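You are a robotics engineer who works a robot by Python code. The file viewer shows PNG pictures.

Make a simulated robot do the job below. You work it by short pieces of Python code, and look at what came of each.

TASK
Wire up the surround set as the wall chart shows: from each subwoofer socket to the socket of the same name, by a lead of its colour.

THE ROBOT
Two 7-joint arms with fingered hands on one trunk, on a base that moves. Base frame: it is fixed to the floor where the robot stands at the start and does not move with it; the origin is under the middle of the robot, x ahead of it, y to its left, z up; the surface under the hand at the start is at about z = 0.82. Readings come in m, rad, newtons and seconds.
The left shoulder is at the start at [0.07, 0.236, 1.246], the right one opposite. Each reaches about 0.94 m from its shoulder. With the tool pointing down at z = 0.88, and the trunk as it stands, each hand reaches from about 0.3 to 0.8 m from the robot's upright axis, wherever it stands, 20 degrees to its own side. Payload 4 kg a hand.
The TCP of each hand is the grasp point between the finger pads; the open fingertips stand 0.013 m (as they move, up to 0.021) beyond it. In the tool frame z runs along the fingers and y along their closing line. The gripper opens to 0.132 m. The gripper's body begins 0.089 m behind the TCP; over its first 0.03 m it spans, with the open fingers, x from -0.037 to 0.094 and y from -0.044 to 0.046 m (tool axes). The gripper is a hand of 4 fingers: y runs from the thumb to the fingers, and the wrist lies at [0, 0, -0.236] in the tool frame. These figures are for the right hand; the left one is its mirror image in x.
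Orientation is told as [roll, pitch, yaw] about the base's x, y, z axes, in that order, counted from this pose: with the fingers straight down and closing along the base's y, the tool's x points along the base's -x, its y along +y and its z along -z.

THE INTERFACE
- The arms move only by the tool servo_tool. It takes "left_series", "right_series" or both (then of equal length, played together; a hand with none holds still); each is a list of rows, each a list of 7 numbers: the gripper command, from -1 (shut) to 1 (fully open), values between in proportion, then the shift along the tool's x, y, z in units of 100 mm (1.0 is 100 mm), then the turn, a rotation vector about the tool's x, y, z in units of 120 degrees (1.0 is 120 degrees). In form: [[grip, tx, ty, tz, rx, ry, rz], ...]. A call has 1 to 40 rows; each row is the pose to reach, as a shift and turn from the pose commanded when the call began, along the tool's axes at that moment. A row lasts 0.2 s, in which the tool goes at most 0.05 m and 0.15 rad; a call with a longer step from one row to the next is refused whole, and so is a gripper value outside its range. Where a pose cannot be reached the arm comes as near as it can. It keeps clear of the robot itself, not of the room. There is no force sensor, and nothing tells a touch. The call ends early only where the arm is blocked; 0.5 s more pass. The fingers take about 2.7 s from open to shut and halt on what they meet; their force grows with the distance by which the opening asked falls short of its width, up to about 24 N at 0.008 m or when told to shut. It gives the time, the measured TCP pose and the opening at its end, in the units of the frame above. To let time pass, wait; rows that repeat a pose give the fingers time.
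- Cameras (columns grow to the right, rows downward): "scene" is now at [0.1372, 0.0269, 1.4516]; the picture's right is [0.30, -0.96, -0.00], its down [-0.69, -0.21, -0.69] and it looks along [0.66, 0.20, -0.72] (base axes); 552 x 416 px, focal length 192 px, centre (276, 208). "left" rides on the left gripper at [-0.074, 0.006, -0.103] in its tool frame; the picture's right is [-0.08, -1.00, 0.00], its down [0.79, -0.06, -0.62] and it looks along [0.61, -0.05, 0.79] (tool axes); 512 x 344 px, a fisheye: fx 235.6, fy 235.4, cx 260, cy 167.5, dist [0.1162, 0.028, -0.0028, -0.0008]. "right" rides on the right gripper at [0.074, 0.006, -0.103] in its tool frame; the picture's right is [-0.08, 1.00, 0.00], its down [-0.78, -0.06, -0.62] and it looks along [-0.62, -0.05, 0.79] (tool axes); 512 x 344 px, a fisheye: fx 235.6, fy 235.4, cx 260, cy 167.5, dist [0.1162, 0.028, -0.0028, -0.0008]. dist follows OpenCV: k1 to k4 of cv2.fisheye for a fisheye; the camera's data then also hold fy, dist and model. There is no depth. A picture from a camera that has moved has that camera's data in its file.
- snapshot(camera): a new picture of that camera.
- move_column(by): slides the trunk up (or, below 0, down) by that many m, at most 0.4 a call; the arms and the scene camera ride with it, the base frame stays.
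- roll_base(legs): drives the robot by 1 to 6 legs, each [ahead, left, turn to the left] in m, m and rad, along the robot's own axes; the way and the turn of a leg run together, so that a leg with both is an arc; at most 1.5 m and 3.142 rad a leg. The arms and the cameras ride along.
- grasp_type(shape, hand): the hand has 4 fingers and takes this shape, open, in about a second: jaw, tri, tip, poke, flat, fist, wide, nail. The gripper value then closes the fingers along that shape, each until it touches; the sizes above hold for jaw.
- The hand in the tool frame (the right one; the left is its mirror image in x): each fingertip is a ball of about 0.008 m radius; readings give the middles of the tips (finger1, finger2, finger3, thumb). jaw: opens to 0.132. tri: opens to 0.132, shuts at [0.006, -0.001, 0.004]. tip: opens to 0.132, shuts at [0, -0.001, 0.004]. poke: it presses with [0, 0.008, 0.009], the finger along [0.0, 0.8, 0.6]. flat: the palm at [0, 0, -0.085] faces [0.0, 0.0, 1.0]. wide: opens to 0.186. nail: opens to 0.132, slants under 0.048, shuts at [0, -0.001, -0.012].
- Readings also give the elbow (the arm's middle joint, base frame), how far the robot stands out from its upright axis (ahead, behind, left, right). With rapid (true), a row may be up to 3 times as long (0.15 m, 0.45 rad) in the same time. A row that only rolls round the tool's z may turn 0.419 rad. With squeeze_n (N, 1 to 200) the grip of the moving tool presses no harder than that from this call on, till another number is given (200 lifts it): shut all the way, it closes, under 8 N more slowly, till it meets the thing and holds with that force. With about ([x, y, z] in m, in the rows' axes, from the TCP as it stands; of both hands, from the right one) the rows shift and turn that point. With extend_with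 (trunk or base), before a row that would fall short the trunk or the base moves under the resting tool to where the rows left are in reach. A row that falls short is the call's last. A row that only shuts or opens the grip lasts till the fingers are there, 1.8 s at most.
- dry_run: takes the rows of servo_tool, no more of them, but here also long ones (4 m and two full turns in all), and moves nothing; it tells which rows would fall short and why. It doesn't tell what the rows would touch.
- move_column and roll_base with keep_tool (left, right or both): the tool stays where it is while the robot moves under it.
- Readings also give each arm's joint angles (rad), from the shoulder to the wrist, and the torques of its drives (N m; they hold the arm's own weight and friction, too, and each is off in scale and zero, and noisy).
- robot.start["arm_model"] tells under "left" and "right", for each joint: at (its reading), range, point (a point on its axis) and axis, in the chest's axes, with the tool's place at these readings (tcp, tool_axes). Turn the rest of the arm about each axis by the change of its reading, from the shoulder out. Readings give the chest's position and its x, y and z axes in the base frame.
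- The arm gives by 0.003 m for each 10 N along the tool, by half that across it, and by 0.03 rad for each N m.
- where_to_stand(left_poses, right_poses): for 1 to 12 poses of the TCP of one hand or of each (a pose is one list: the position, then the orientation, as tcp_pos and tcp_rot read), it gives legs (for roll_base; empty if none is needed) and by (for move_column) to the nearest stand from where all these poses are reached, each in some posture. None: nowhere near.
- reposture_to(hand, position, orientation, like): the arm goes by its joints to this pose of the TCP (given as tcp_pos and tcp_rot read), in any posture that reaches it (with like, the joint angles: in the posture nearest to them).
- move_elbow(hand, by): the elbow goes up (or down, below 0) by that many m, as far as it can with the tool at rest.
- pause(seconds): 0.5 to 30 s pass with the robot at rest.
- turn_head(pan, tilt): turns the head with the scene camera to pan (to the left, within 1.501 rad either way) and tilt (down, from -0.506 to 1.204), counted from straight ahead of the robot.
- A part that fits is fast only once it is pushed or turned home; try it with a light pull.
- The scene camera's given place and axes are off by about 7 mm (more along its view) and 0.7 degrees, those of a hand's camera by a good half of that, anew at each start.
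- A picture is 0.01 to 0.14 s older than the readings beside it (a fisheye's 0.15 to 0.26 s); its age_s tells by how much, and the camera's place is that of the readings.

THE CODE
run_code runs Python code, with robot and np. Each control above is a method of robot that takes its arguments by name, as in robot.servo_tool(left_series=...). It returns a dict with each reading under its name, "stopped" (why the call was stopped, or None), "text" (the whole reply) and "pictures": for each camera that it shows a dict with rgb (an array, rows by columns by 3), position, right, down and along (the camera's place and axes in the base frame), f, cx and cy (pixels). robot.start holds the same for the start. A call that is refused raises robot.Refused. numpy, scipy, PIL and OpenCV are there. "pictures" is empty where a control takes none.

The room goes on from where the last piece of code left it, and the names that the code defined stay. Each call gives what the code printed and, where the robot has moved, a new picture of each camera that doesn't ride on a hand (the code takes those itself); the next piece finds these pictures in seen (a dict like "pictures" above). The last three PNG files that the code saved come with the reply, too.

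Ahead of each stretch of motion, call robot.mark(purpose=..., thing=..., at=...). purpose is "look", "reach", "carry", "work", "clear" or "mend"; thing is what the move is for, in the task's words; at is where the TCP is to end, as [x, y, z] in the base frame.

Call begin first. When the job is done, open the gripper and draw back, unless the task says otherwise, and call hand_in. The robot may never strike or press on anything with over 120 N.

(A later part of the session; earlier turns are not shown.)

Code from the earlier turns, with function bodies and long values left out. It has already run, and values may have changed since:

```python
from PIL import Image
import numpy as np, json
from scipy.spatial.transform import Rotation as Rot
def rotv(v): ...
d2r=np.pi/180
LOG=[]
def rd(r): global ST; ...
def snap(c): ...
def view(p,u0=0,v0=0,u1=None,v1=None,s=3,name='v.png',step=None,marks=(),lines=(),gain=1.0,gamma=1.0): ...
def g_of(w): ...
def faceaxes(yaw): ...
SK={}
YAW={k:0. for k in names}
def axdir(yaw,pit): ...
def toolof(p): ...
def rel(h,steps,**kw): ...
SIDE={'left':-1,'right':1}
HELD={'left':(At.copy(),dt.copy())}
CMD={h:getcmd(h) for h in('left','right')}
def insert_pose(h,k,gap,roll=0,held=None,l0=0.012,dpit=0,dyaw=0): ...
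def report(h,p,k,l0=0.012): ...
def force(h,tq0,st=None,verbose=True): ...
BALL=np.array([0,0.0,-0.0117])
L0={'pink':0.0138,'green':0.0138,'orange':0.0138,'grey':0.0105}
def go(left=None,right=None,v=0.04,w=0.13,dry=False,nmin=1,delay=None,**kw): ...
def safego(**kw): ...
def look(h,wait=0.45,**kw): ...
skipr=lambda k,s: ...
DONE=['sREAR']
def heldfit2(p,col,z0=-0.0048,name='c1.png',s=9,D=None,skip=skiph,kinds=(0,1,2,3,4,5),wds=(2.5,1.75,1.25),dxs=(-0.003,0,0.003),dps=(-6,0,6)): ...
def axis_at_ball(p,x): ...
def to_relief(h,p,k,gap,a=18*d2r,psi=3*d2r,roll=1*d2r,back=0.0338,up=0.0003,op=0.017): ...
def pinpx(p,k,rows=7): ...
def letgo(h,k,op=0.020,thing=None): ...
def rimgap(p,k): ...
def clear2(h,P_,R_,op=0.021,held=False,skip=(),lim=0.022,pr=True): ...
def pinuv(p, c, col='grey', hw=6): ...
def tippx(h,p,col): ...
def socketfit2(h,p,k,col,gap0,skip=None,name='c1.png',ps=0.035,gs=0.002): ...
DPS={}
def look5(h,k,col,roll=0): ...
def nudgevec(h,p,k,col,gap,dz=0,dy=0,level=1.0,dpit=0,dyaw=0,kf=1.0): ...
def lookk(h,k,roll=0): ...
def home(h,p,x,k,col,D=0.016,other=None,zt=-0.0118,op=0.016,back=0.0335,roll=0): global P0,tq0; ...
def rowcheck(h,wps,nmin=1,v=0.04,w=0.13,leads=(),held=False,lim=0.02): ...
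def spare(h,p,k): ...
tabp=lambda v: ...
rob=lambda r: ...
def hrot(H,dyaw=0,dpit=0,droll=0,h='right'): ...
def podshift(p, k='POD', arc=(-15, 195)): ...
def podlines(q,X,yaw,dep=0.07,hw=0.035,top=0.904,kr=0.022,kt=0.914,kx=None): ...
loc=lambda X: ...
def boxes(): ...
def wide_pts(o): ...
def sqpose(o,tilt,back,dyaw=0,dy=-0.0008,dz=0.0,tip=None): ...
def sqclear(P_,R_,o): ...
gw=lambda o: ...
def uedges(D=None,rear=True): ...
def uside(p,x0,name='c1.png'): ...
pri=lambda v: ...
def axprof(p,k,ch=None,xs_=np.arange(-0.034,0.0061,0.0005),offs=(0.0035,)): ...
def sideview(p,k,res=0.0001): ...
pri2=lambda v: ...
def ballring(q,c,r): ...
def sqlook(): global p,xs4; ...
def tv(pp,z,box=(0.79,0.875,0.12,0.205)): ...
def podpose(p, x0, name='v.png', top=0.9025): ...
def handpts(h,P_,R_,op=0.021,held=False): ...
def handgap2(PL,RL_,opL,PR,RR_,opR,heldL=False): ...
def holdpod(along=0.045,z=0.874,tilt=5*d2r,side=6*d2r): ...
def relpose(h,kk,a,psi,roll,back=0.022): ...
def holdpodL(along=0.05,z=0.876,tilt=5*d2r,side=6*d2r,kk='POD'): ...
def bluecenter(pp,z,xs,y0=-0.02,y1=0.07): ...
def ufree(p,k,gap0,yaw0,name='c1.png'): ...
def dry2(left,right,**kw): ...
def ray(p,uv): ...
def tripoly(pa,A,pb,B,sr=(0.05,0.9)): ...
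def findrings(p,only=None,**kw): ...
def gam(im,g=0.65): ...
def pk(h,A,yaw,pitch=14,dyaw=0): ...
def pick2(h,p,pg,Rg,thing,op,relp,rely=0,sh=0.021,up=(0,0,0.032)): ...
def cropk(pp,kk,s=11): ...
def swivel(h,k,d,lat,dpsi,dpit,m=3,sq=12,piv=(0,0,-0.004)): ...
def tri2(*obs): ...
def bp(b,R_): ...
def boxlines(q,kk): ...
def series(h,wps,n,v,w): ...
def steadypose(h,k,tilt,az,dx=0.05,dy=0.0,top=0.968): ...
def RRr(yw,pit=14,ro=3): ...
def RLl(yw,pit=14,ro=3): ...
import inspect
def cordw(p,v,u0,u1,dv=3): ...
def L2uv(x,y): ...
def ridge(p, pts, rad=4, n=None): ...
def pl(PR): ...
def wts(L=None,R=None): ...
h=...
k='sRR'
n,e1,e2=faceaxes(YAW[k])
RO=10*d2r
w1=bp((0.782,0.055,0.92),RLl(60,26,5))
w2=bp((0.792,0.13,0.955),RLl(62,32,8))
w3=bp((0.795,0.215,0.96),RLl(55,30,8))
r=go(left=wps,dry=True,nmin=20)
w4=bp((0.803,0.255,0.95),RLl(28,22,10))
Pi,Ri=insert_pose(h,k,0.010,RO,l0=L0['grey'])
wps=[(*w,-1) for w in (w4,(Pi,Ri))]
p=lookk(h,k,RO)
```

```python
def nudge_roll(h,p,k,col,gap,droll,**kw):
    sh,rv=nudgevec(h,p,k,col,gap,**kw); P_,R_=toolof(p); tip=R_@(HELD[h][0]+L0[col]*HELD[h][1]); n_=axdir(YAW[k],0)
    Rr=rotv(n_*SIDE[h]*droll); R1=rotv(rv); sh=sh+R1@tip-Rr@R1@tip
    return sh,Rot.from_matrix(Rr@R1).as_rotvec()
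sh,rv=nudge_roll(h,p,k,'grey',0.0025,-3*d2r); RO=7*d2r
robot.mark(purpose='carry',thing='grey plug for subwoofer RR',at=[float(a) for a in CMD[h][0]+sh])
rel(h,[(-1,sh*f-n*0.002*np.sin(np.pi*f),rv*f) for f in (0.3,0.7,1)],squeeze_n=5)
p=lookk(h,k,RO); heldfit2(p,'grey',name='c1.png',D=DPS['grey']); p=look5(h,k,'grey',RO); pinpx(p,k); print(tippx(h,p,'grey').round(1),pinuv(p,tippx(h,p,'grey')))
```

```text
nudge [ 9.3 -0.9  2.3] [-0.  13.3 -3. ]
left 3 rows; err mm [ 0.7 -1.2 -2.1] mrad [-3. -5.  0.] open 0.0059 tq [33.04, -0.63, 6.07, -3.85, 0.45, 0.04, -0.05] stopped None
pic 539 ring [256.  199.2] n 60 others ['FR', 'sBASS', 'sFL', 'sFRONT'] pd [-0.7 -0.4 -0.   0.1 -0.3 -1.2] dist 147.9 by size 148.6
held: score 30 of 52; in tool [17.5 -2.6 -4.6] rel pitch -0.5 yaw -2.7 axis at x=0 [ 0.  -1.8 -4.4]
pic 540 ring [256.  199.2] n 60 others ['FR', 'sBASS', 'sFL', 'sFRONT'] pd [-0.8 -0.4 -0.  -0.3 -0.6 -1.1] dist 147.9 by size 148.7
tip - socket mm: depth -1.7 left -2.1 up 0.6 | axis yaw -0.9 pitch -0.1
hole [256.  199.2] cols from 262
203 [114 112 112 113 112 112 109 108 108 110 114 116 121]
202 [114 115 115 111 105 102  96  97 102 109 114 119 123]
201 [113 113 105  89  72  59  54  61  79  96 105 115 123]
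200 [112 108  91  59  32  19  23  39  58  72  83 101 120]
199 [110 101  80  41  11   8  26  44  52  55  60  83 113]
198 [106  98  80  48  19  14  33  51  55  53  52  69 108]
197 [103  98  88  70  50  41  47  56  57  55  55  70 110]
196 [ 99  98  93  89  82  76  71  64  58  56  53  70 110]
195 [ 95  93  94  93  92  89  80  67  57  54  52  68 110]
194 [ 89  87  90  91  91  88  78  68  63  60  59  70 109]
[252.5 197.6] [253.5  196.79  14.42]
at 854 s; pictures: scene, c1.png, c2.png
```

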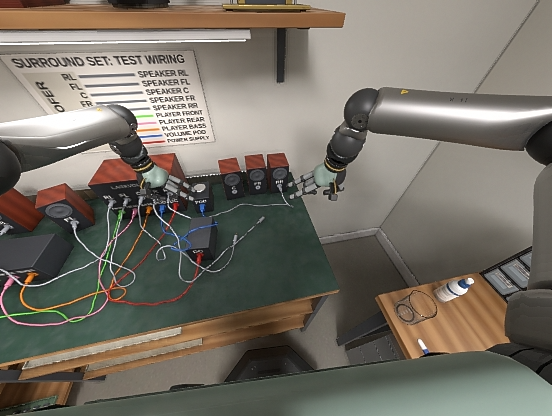

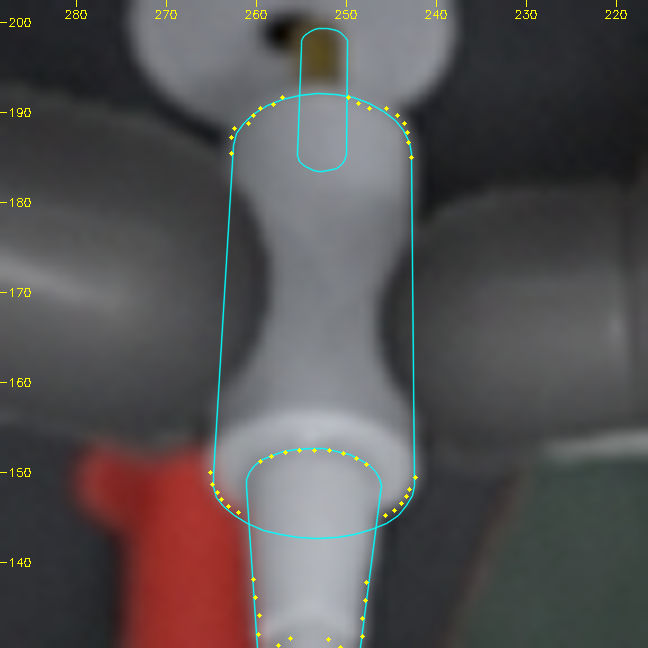

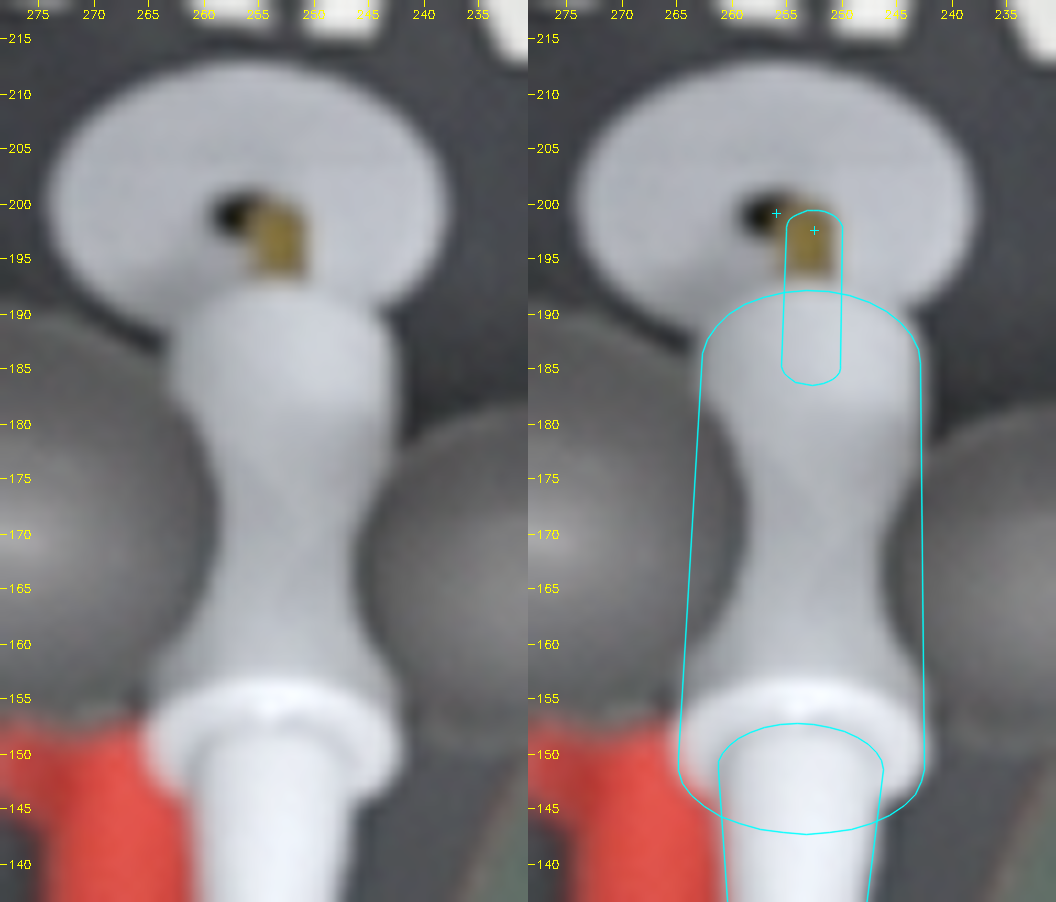

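```python
sh=e1*0.0021-e2*0.0006-n*0.0003
rel(h,[(-1,sh),(-1,sh)],squeeze_n=5)
p=look5(h,k,'grey',RO); pinpx(p,k); print(tippx(h,p,'grey').round(1),pinuv(p,tippx(h,p,'grey')))
```

```text
left 2 rows; err mm [ 2.3 -1.6 -0.6] mrad [-1. -4. -6.] open 0.0049 tq [33.13, 0.62, 5.85, -4.95, 0.56, -0.33, 0.0] stopped None
pic 541 ring [254.1 199. ] n 60 others ['FR', 'sBASS', 'sFL', 'sFRONT'] pd [-0.9 -0.1 -0.4  0.4 -0.6  0.9] dist 147.4 by size 148.3
tip - socket mm: depth -1.2 left -1.0 up 0.2 | axis yaw -1.1 pitch -0.0
hole [254.1 198.9] cols from 260
202 [101 101 101  99  94  90  89  90  96 100 105 106 107]
201 [100 100  95  83  69  60  61  68  79  93 102 109 108]
200 [ 99  93  80  57  37  32  41  49  60  73  93 105 109]
199 [ 95  86  66  38  20  29  43  46  47  58  82 102 111]
198 [ 91  83  64  36  23  37  50  49  46  51  80 102 111]
197 [ 89  84  73  52  40  44  52  50  47  54  81 104 113]
196 [ 87  85  81  72  64  59  53  49  50  55  86 107 113]
195 [ 84  82  82  79  75  65  53  49  48  56  89 110 118]
194 [ 82  82  81  79  75  67  57  54  53  58  91 111 115]
193 [ 79  80  81  80  80  79  77  77  77  80  98 111 115]
[252.5 197.6] [252.9  196.8   13.95]
at 855 s; pictures: scene, c2.png
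```

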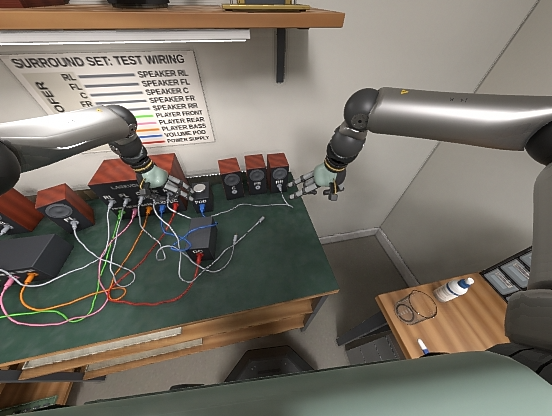

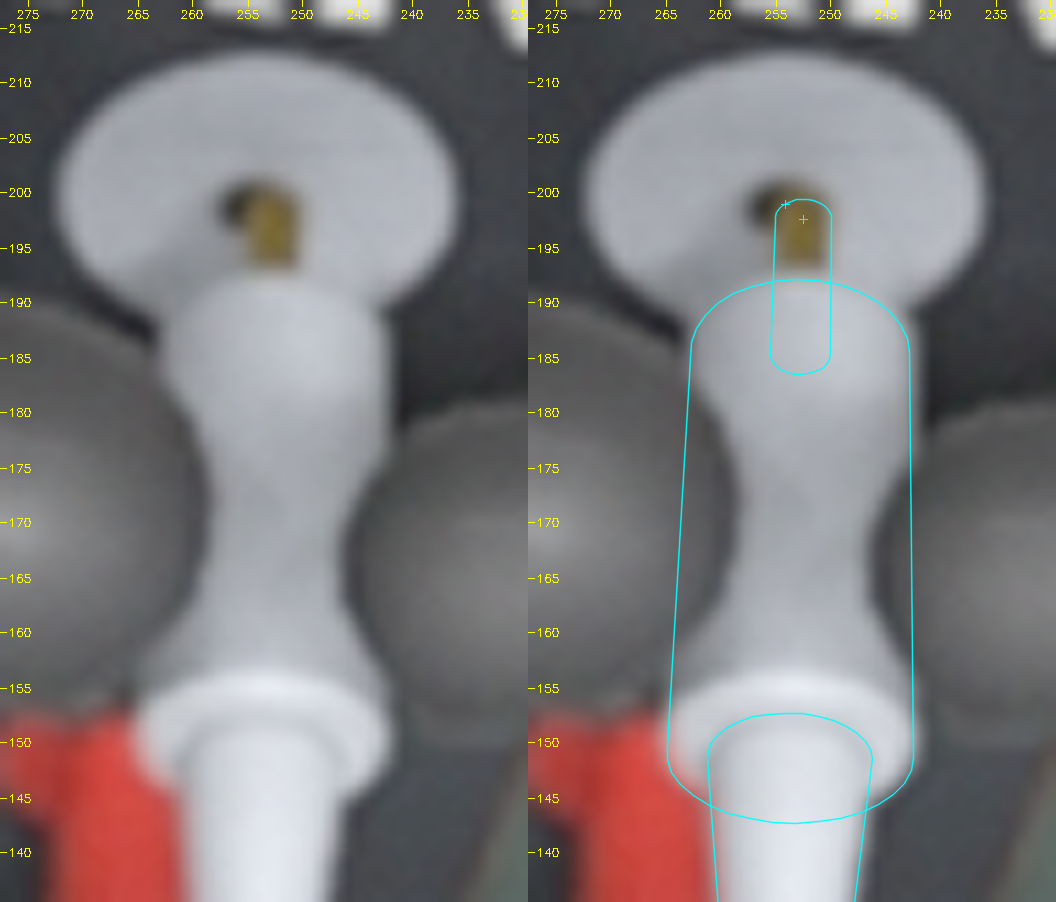

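```python
robot.mark(purpose='work',thing='grey plug for subwoofer RR',at=[float(a) for a in CMD[h][0]+n*0.01])
tq0=ST[h+'_joint torques']; l=e1*0.0009-e2*0.0002
rel(h,[(-1,l+n*d_) for d_ in (0.001,0.004,0.007,0.0095)],squeeze_n=12); force(h,tq0)
p=look5(h,k,'grey',RO)
x,sc=socketfit2(h,p,k,'grey',0.005,name='v.png')
```

```text
left 4 rows; err mm [-2.3 -2.  -1.8] mrad [  6. -42. -20.] open 0.0028 tq [44.02, -0.36, 9.36, -14.07, 4.89, -1.98, 0.5] stopped None
force on world N [16.8  1.5 11.6] res [-1.59 -0.08 -1.26 -3.11  0.06  0.27  0.5 ]
pic 542 ring [252.5 192.1] n 60 others ['FR', 'sBASS', 'sC', 'sFL', 'sFRONT', 'sPOD'] pd [-0.8  0.1 -0.1  0.6 -0.5  1.4] dist 144.1 by size 144.8
tip - socket mm: depth 4.1 left 0.0 up 0.7 | axis yaw -1.9 pitch 2.4
socket fit: score 24 of 48, gap 6.6 mm, yaw -0.9 pitch 0.8
at 856 s; pictures: scene, c2.png, v.png
```

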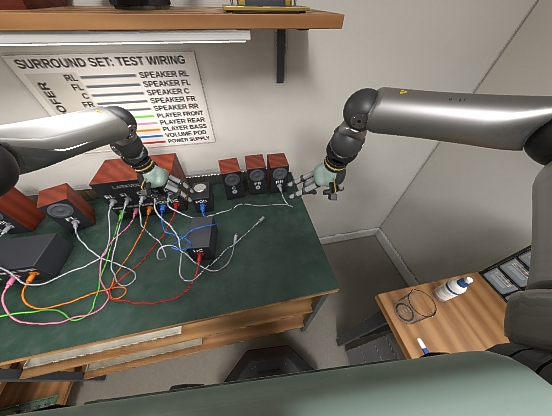

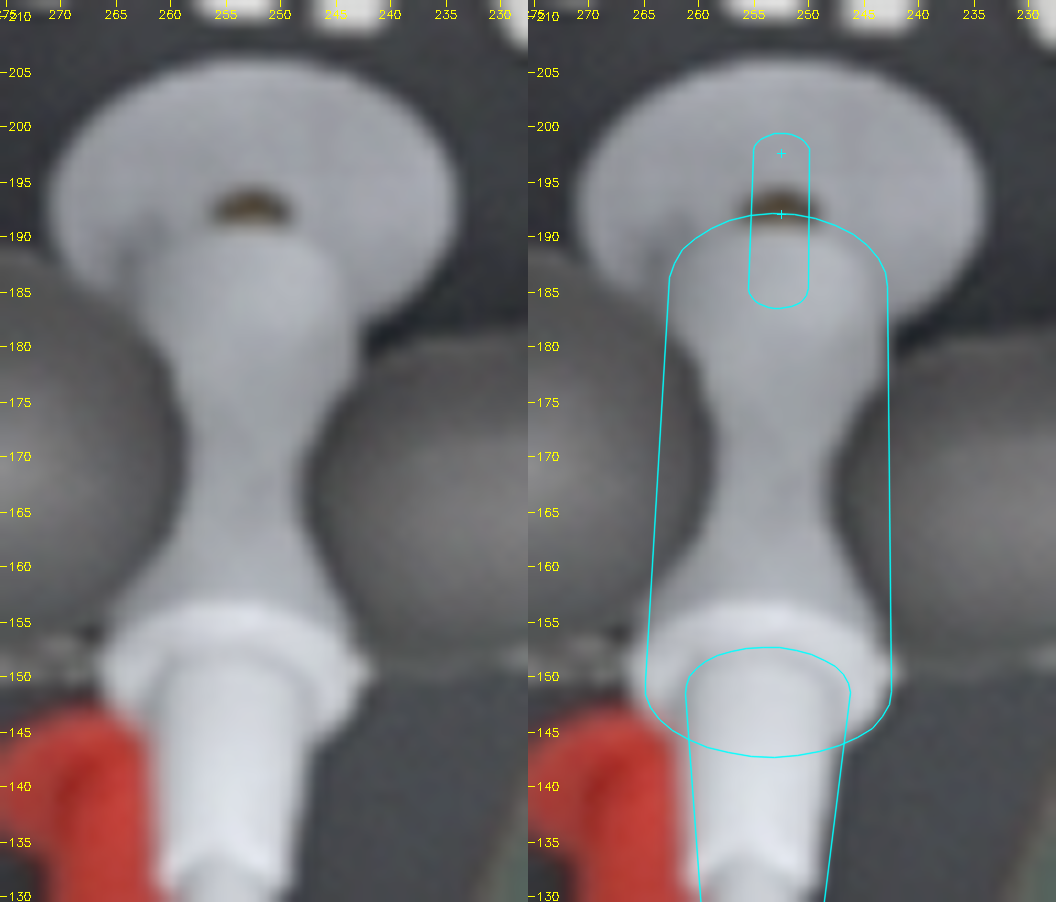

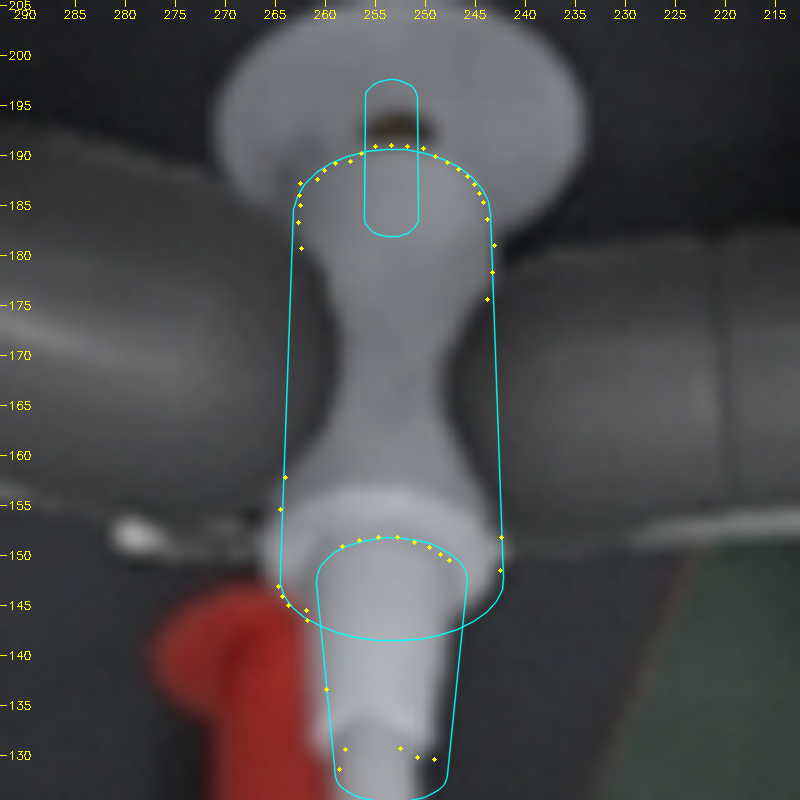

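```python
for ro in (2,4): P_,R_=relpose(h,k,16,2,ro,0.0338+0.0066); clear2(h,P_,R_,0.017,False); P_,R_=relpose(h,k,16,2,ro,0.031); clear2(h,P_,R_,0.004,False)
RO=3*d2r
to_relief(h,p,k,0.0066,a=16*d2r,psi=2*d2r,roll=RO,op=0.016)
p=lookk(h,k,RO); x,sc=socketfit2(h,p,k,'grey',0.0066,name='c1.png'); axis_at_ball(p,x)
```

```text
clear plug sFR thD 2
clear plug sFR thD 7 | knob f3 15 | sBASS th 22
clear plug sFR thD 1
clear plug sFR thD 7 | knob f3 18 | sBASS f3PK3 21
left 5 rows; err mm [ 0.4 -0.2 -2.1] mrad [1. 4. 0.] open 0.0167 tq [28.02, -1.27, 8.25, -2.03, 0.57, -0.05, -0.07] stopped None
pic 543 ring [245.9 206.9] n 60 others ['sBASS', 'sFL', 'sFRONT', 'sRL'] pd [-0.5 -0.1  0.2  0.5  0.1  0.1] dist 155.9 by size 157.1
socket fit: score 58 of 76, gap 7.9 mm, yaw 1.1 pitch 1.0
axis at ball plane [  0.    2.2 -10.7] ball behind shoulder 31.9
at 858 s; pictures: scene, c1.png
```

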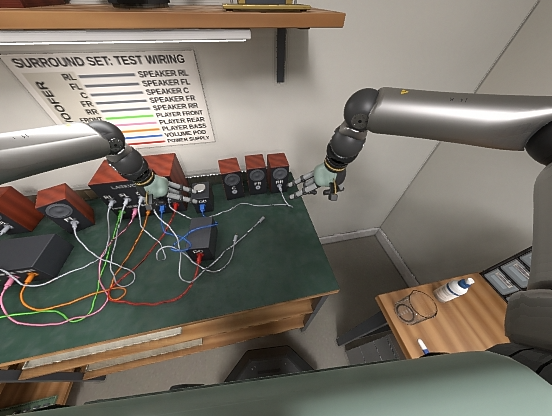

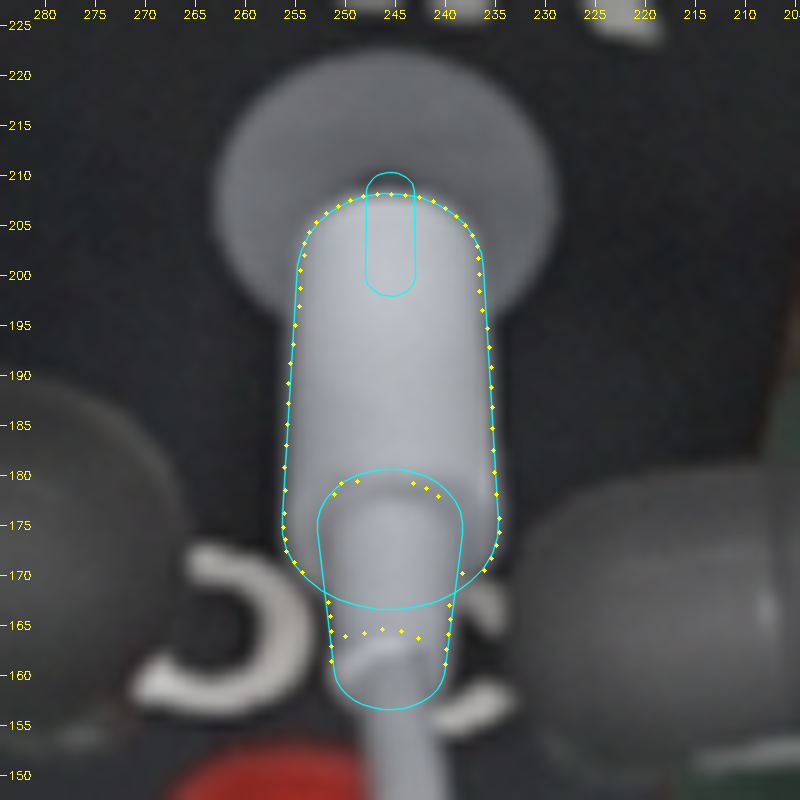

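```python
robot.mark(purpose='work',thing='grey plug for subwoofer RR',at=[float(a) for a in relpose(h,k,16,2,3,0.031)[0]])
p,ok=home(h,p,x,k,'grey',D=0.019,roll=RO); print(ok)
```

```text
axis at ball plane [  0.    2.2 -10.7] ball behind shoulder 31.9
shift [-1.3 -1.5 -0.7]
left 2 rows; err mm [ 0.1  0.8 -0.4] mrad [-3.  6. -3.] open 0.0023 tq [28.17, -1.19, 8.48, -1.86, 0.76, -0.11, -0.14] stopped None
pic 544 ring [247.8 209.4] n 60 others ['sBASS', 'sFL', 'sFRONT', 'sRL'] pd [-0.7 -0.1 -0.5  1.8  0.5 -0.7] dist 156.3 by size 157.1
socket fit: score 33 of 39, gap 8.2 mm, yaw 2.1 pitch 0.9
axis at ball plane [  0.    1.6 -11.9] ball behind shoulder 32.7
back to axis [-0.   0.   0.7]
left 6 rows; err mm [-13.1   0.6  -5.9] open 0.0023 stopped None
force on world N [28.   4.4  8.2] res [ 1.24 -0.71 -1.86 -4.11  0.08  0.38 -0.03]
pic 545 ring [248.1 210.2] n 60 others ['C', 'sBASS', 'sFL', 'sFRONT', 'sRL'] pd [-0.6 -0.1  0.5  0.6 -0.8  0.7] dist 151.3 by size 152.3
socket fit: score 11 of 20, gap -0.5 mm, yaw 1.1 pitch 2.5
axis at ball plane [  0.    0.3 -13.6] ball behind shoulder 37.5
from v 210 [152 111  50  36  58  67  71  72  73  73  73  71  70  71  72  70  49  26  19  18  22  54  86  78]
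travel [ 4.  -0.4 -2.6] ball from face 36.8
False
at 861 s; pictures: scene, v.png, c1.png
```

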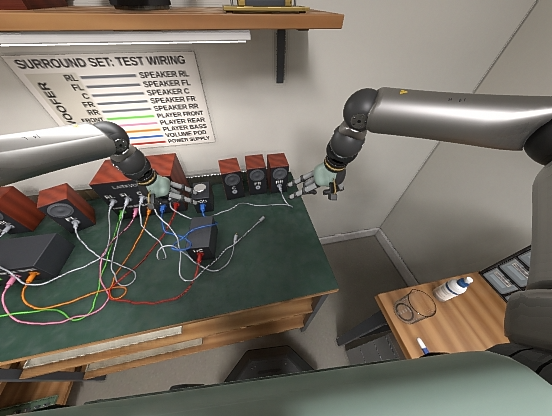

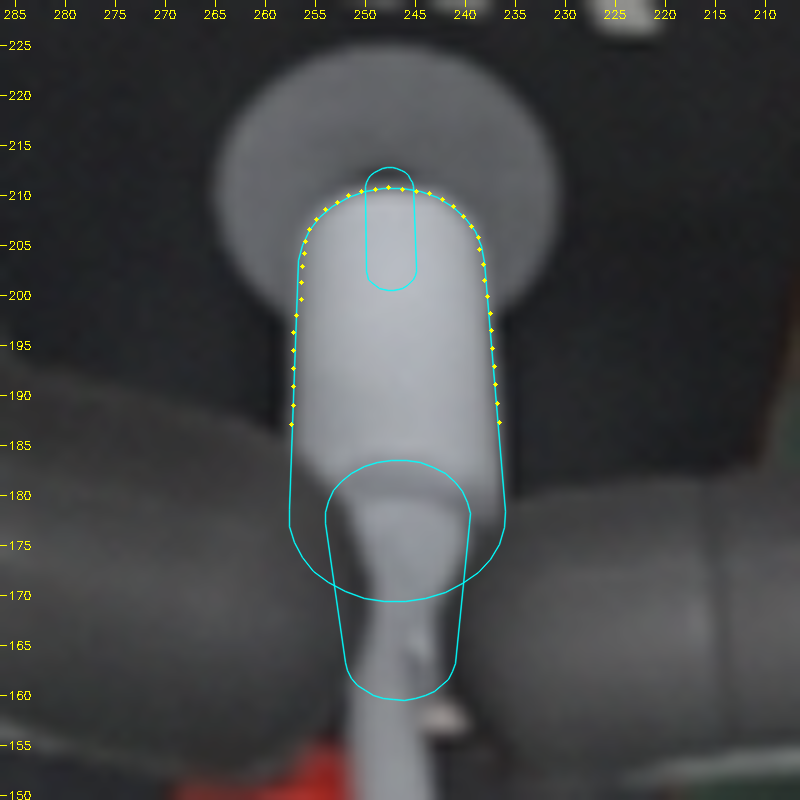

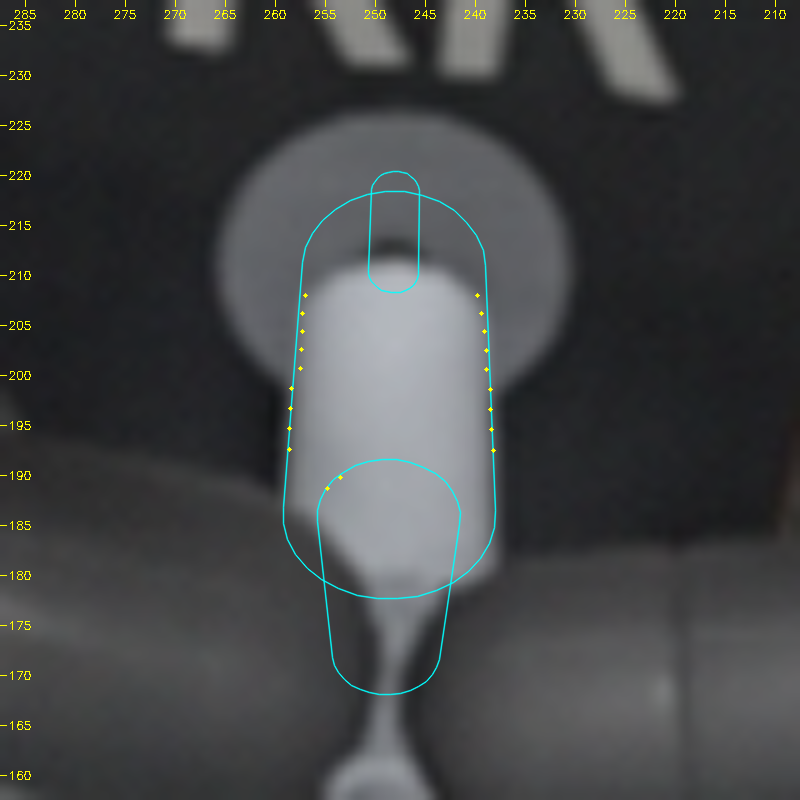

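```python
x,sc=socketfit2(h,p,k,'grey',0.007,skip=skipr,name='c1.png',ps=0.1); axis_at_ball(p,x); P_,R_=toolof(p); print('ball - axis',((P_+R_@BALL-SK[k])*1000).round(1), 'rot err',Rot.from_matrix(R_@CMD[h][1].T).as_rotvec().round(3))
print(ST['left_fingertips'],ST['left_joint angles']); clear2(h,P_,R_,0.003,False); view(p,s=2,name='a.png',gamma=0.7)
```

```text
socket fit: score 35 of 44, gap 6.9 mm, yaw 1.8 pitch 6.9
axis at ball plane [  0.    0.5 -10.8] ball behind shoulder 30.1
ball - axis [-36.8  -0.6  -3.7] rot err [ 0.001  0.014 -0.004]
[[-0.0233, 0.0951, -0.0053], [-0.0003, 0.0089, -0.0107], [0.0233, 0.0949, -0.0048], [-0.0007, -0.0088, -0.0131]] [1.787, 0.709, -2.066, 1.319, -1.052, 0.15, 0.742]
clear plug sFR thDP3 6 | knob f3 17 | POD f3 21
at 861 s; pictures: c1.png, a.png
```

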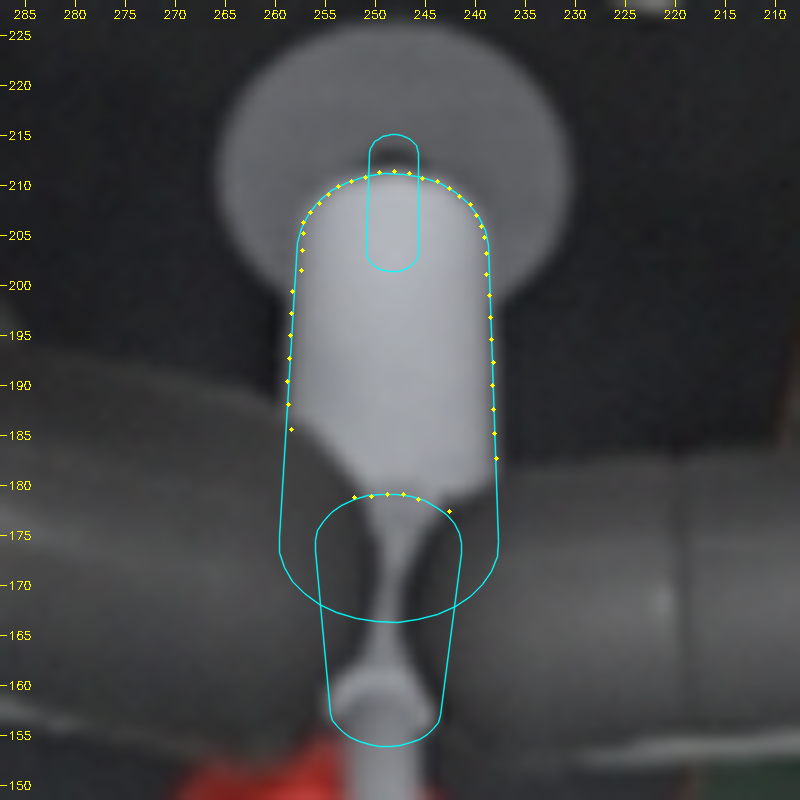

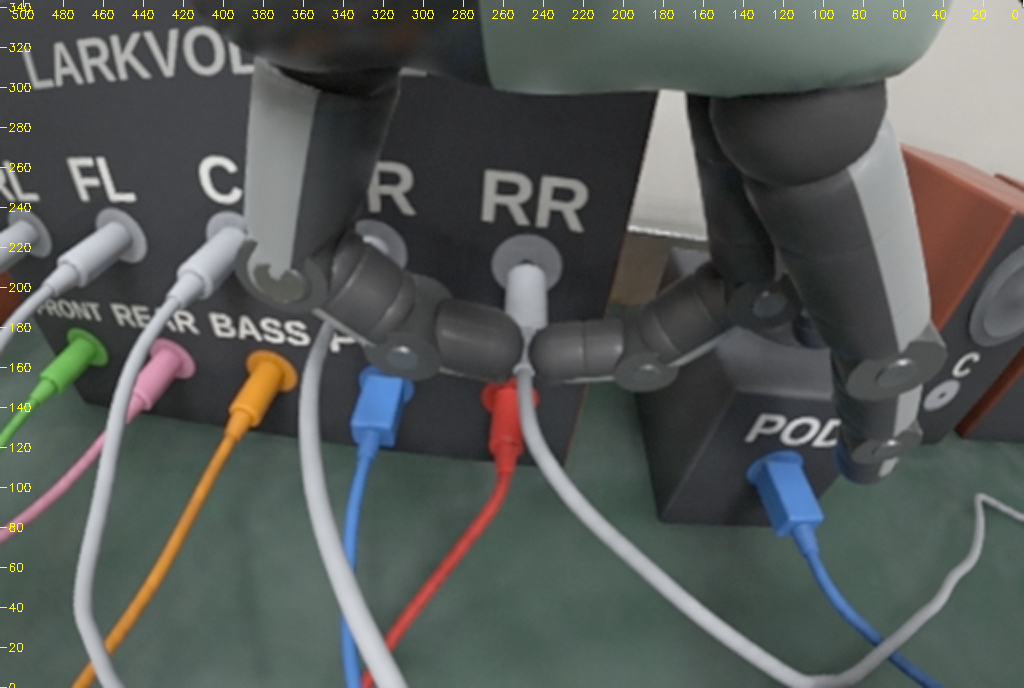

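```python
rel(h,[(-1,-n*0.005+e2*0.0018+e1*0.0005),(-1,-n*0.003+e2*0.003+e1*0.0007),(-1,e2*0.0037+e1*0.0007)],squeeze_n=20); force(h,tq0)
p=lookk(h,k,RO); P_,R_=toolof(p); bf=(SK[k]-P_-R_@BALL)@n; print('ball - axis',((P_+R_@BALL-SK[k])*1000).round(1))
x,sc=socketfit2(h,p,k,'grey',max(bf-0.030,0),skip=skipr,name='c1.png',ps=0.1); axis_at_ball(p,x); rimgap(p,k)
```

```text
left 3 rows; err mm [-14.2  -0.1  -7. ] mrad [ 4. 18. -3.] open 0.001 tq [45.2, -1.84, 14.97, -14.79, 7.48, -4.57, -0.14] stopped None
left cmd [0.8541 0.2607 0.9168] [ 0.0704  0.231  -3.1401] res 0.001 meas [0.8388, 0.2608, 0.9108] [0.066, 0.219, -3.14] 0.8
force on world N [27.5  3.9 10.8] res [ 1.5  -0.03 -1.99 -3.79  0.1   0.38  0.  ]
pic 546 ring [245.8 207.5] n 60 others ['C', 'sBASS', 'sFL', 'sFRONT', 'sRL'] pd [-0.7  0.7  0.1 -0.4 -0.7  0.4] dist 151.9 by size 153.2
ball - axis [-36.5   1.   -2. ]
socket fit: score 33 of 46, gap 6.6 mm, yaw -1.4 pitch 4.0
axis at ball plane [  0.    0.2 -10.9] ball behind shoulder 30.0
from v 207 [163 156 110  58  53  62  67  70  74  76  77  78  78  76  76  71  51  27  17  16  29  64  85  79]
at 862 s; pictures: scene, c1.png
```

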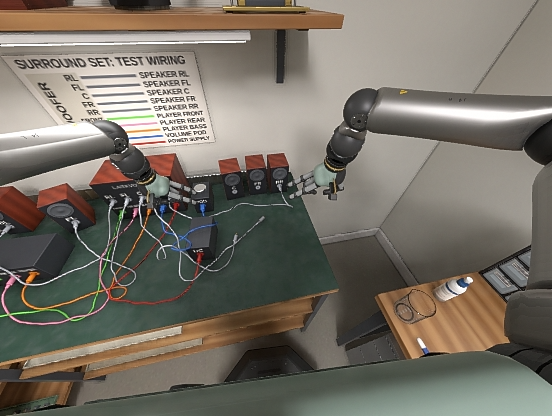

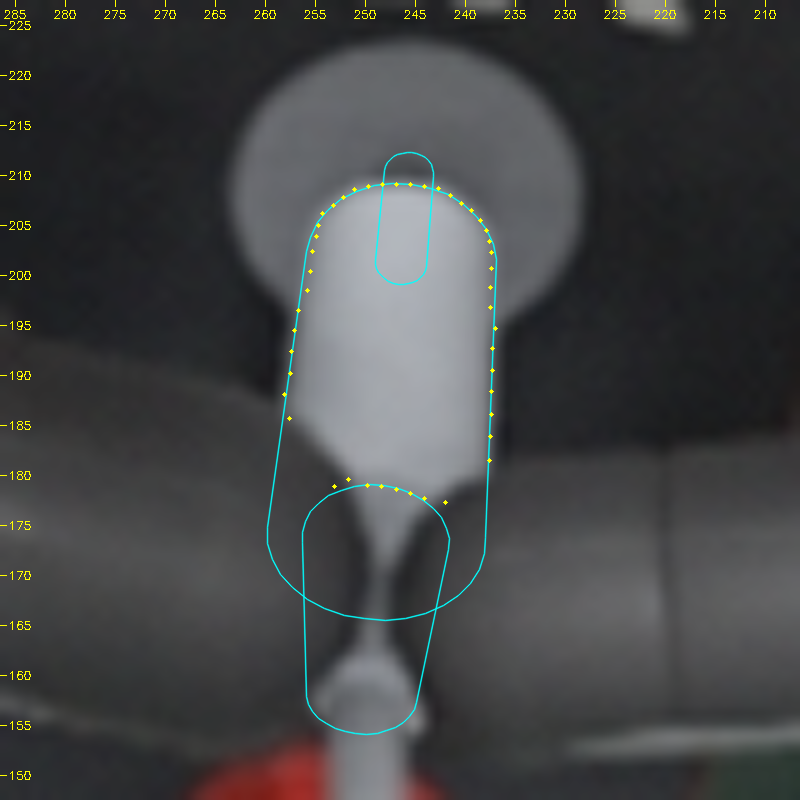

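```python
print([(round(a['time']),a['left_joint torques'][4],np.round(a['left_tcp_pos'],3).tolist()) for a in LOG if 'left_joint torques' in a and a['left_joint torques'][4]>4.0][-24:])
rel(h,[(-1,-n*0.003+e2*0.001-e1*0.0005),(-1,-n*0.002+e2*0.002-e1*0.0007),(-1,e2*0.003-e1*0.0007)],squeeze_n=20); force(h,tq0)
p=lookk(h,k,RO); P_,R_=toolof(p); bf=(SK[k]-P_-R_@BALL)@n; print('ball - axis',((P_+R_@BALL-SK[k])*1000).round(1))
x,sc=socketfit2(h,p,k,'grey',max(bf-0.030,0),skip=skipr,name='c1.png',ps=0.1); axis_at_ball(p,x); rimgap(p,k)
```

```text
[(140, 4.04, [0.647, 0.75, 0.853]), (150, 5.64, [0.652, 0.75, 0.851]), (155, 5.89, [0.651, 0.756, 0.854]), (164, 5.78, [0.644, 0.711, 0.853]), (165, 6.98, [0.644, 0.711, 0.853]), (217, 4.18, [0.844, 0.459, 0.909]), (242, 4.79, [0.843, 0.36, 0.852]), (287, 5.07, [0.846, 0.839, 0.849]), (333, 4.89, [0.855, 0.256, 0.861]), (399, 4.5, [0.821, 0.602, 0.852]), (593, 4.53, [0.845, 0.36, 0.853]), (673, 4.84, [0.846, 0.361, 0.911]), (779, 5.4, [0.847, 0.311, 0.911]), (780, 6.08, [0.847, 0.311, 0.911]), (856, 4.89, [0.85, 0.26, 0.92]), (861, 7.31, [0.84, 0.261, 0.908]), (862, 7.48, [0.839, 0.261, 0.911])]
left 3 rows; err mm [-10.3   2.9  -3.1] mrad [ 3. 10.  3.] open 0.0014 tq [41.07, -2.19, 13.24, -11.79, 5.9, -3.29, -0.18] stopped None
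left cmd [0.8542 0.2604 0.9199] [ 0.0728  0.2338 -3.139 ] res 0.0011 meas [0.8438, 0.2629, 0.9167] [0.067, 0.221, -3.138] 1.2
force on world N [20.5  2.4  8.3] res [ 1.28 -0.28 -1.73 -3.31  0.08  0.32 -0.04]
pic 547 ring [247.6 198.1] n 60 others ['C', 'sBASS', 'sFL', 'sFRONT', 'sPOD', 'sRL'] pd [-0.8 -0.5 -0.9  1.1  0.6 -0. ] dist 150.5 by size 151.1
ball - axis [-32.2   0.5   2.5]
socket fit: score 29 of 42, gap -0.0 mm, yaw 0.1 pitch 2.8
axis at ball plane [ 0.   0.3 -7.4] ball behind shoulder 32.1
from v 198 [143 145 145 147 146 148 147 135  90  63  64  69  71  75  78  72  40  21  19  29  62  92  94  80]
at 863 s; pictures: scene, c1.png
```

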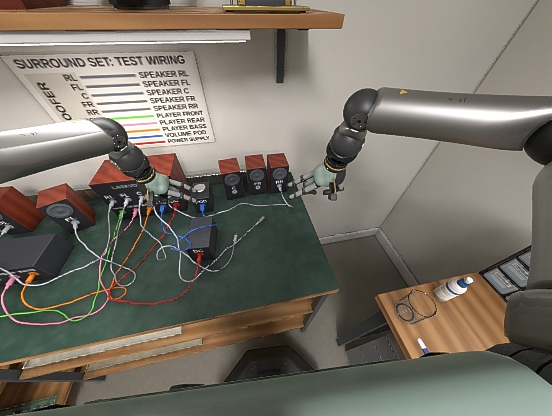

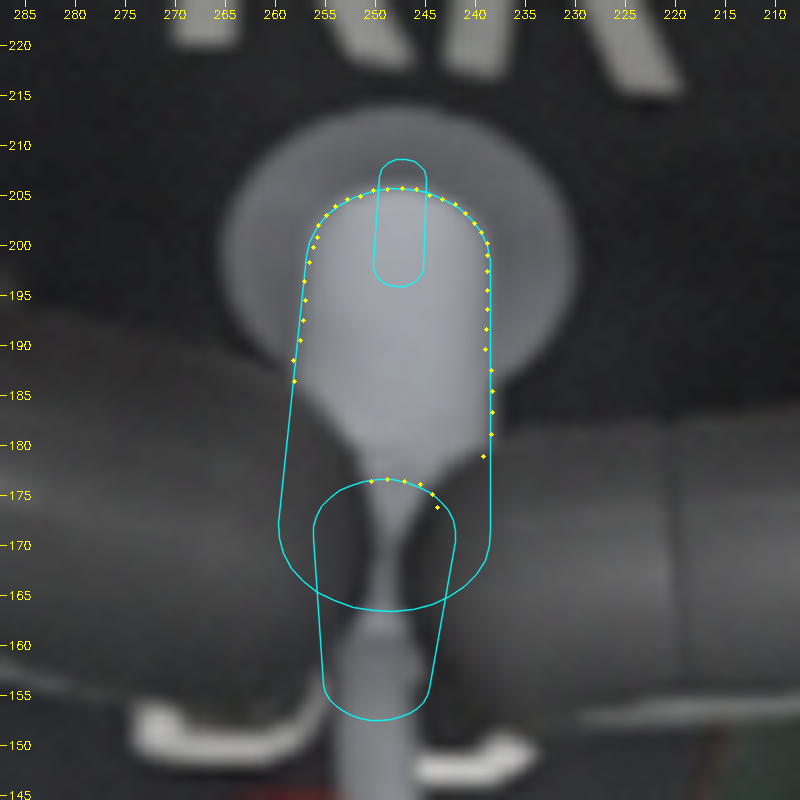

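```python
robot.mark(purpose='work',thing='grey plug for subwoofer RR',at=[float(a) for a in P_])
back=(CMD[h][0]-P_)@n+0.004; print(back); Pb=P_.copy()
rel(h,[(-1,-n*back*f-e2*0.0062*f) for f in(0.4,0.8,1)]); F=force(h,tq0)
p=lookk(h,k,RO); P_,R_=toolof(p); print('moved',((P_-Pb)*1000).round(1),'ball - axis',((P_+R_@BALL-SK[k])*1000).round(1))
x,sc=socketfit2(h,p,k,'grey',0.0,skip=skipr,name='c1.png'); rimgap(p,k)
```

```text
0.015253833042947237
left 3 rows; err mm [ 3.8 -1.   0.1] mrad [-0. -4.  4.] open 0.0007 tq [25.97, -1.13, 7.39, 1.63, -0.46, 1.14, -0.01] stopped None
force on world N [-6.6 -2.  -0.7] res [ 0.32  0.51 -0.01  1.13  0.01 -0.07  0.13]
pic 548 ring [250.  200.5] n 59 others ['C', 'sBASS', 'sFL', 'sFRONT', 'sPOD', 'sRL'] pd [-0.6  0.2  0.4  1.  -0.8  0.3] dist 150.8 by size 151.9
moved [-0.8 -1.8 -1.5] ball - axis [-33.3  -1.3   0.9]
socket fit: score 28 of 43, gap 0.5 mm, yaw 2.1 pitch 3.5
from v 200 [151 152 152 151 152 154 150 127  91  69  68  70  72  71  72  71  48  27  20  20  26  54  83  77]
at 864 s; pictures: scene, c1.png
```

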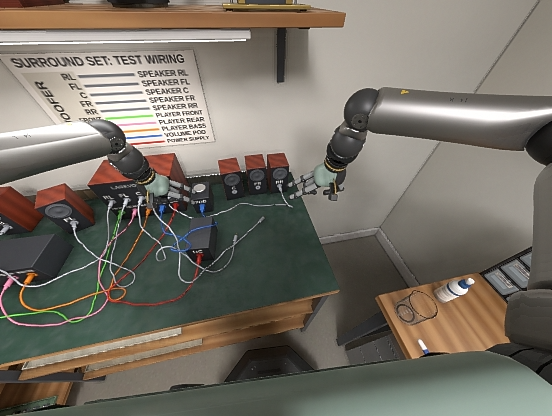

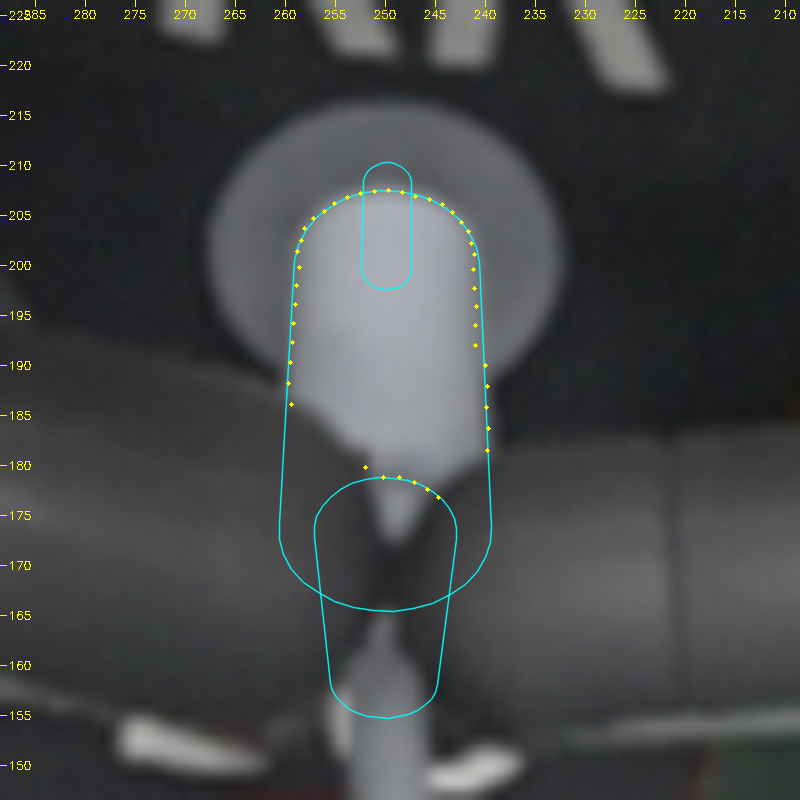

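```python
DONE.append('sRR'); print(DONE)
aw=letgo(h,k,op=0.015,thing='grey plug for subwoofer RR')
w1=bp((0.79,0.25,0.985),RLl(0,14,6)); w2=bp((0.72,0.205,1.0),RLl(8,18,6))
wps=[(*aw,g_of(0.015)),(*w1,g_of(0.02)),(*w2,g_of(0.02))]
rowcheck(h,wps,nmin=6); safego(left=wps,nmin=6)
p=look(h,keep=False); pR=look('right',keep=False,wait=0); ps=snap('scene')
Image.fromarray(np.concatenate([sideview(p,kk) for kk in('sRL','sFL','sC')]+[sideview(p,'sRR')],0)).save('a.png'); view(p,s=2,name='b.png',gamma=0.8); view(ps,140,160,320,300,6,name='c.png',gamma=0.8)
```

```text
['sREAR', 'sFRONT', 'pFRONT', 'pREAR', 'pBASS', 'sRL', 'sBASS', 'RL', 'sFL', 'sDC', 'DC', 'FL', 'sPOD', 'POD', 'sC', 'RR', 'sFR', 'sRR']
left 2 rows; err mm [ 0.3 -1.2 -1.4] mrad [ 1. -3.  0.] open 0.0138 tq [28.74, -0.2, 8.16, -1.56, 0.66, -0.1, -0.1] stopped None
left 6 rows {'plug sRR': (7.0, 'f2', 0), 'plug sFR': (10.0, 'thD', 0)}
6 rows; every row is in reach
left
left 6 rows; err mm [-1.2 -0.1 -1.1] mrad [-1. -1.  3.] open 0.0199 tq [23.68, -1.51, 9.11, -1.5, 0.56, -0.12, -0.1] stopped None
pic 549 pd [-0.5 -0.2  0.5  0.1 -0.1 -0.7] {'C': [0.1, 0.5], 'FL': [0.7, -0.1], 'RR': [-0.6, -1.2], 'sFRONT': [-0.2, 0.2], 'sRR': [-0.2, -0.2]}
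pic 550 pd [ 0.2  0.   0.3  0.3 -0.6 -0.1] {'FR': [0.0, 0.1]}
at 867 s; pictures: scene, a.png, b.png, c.png
```

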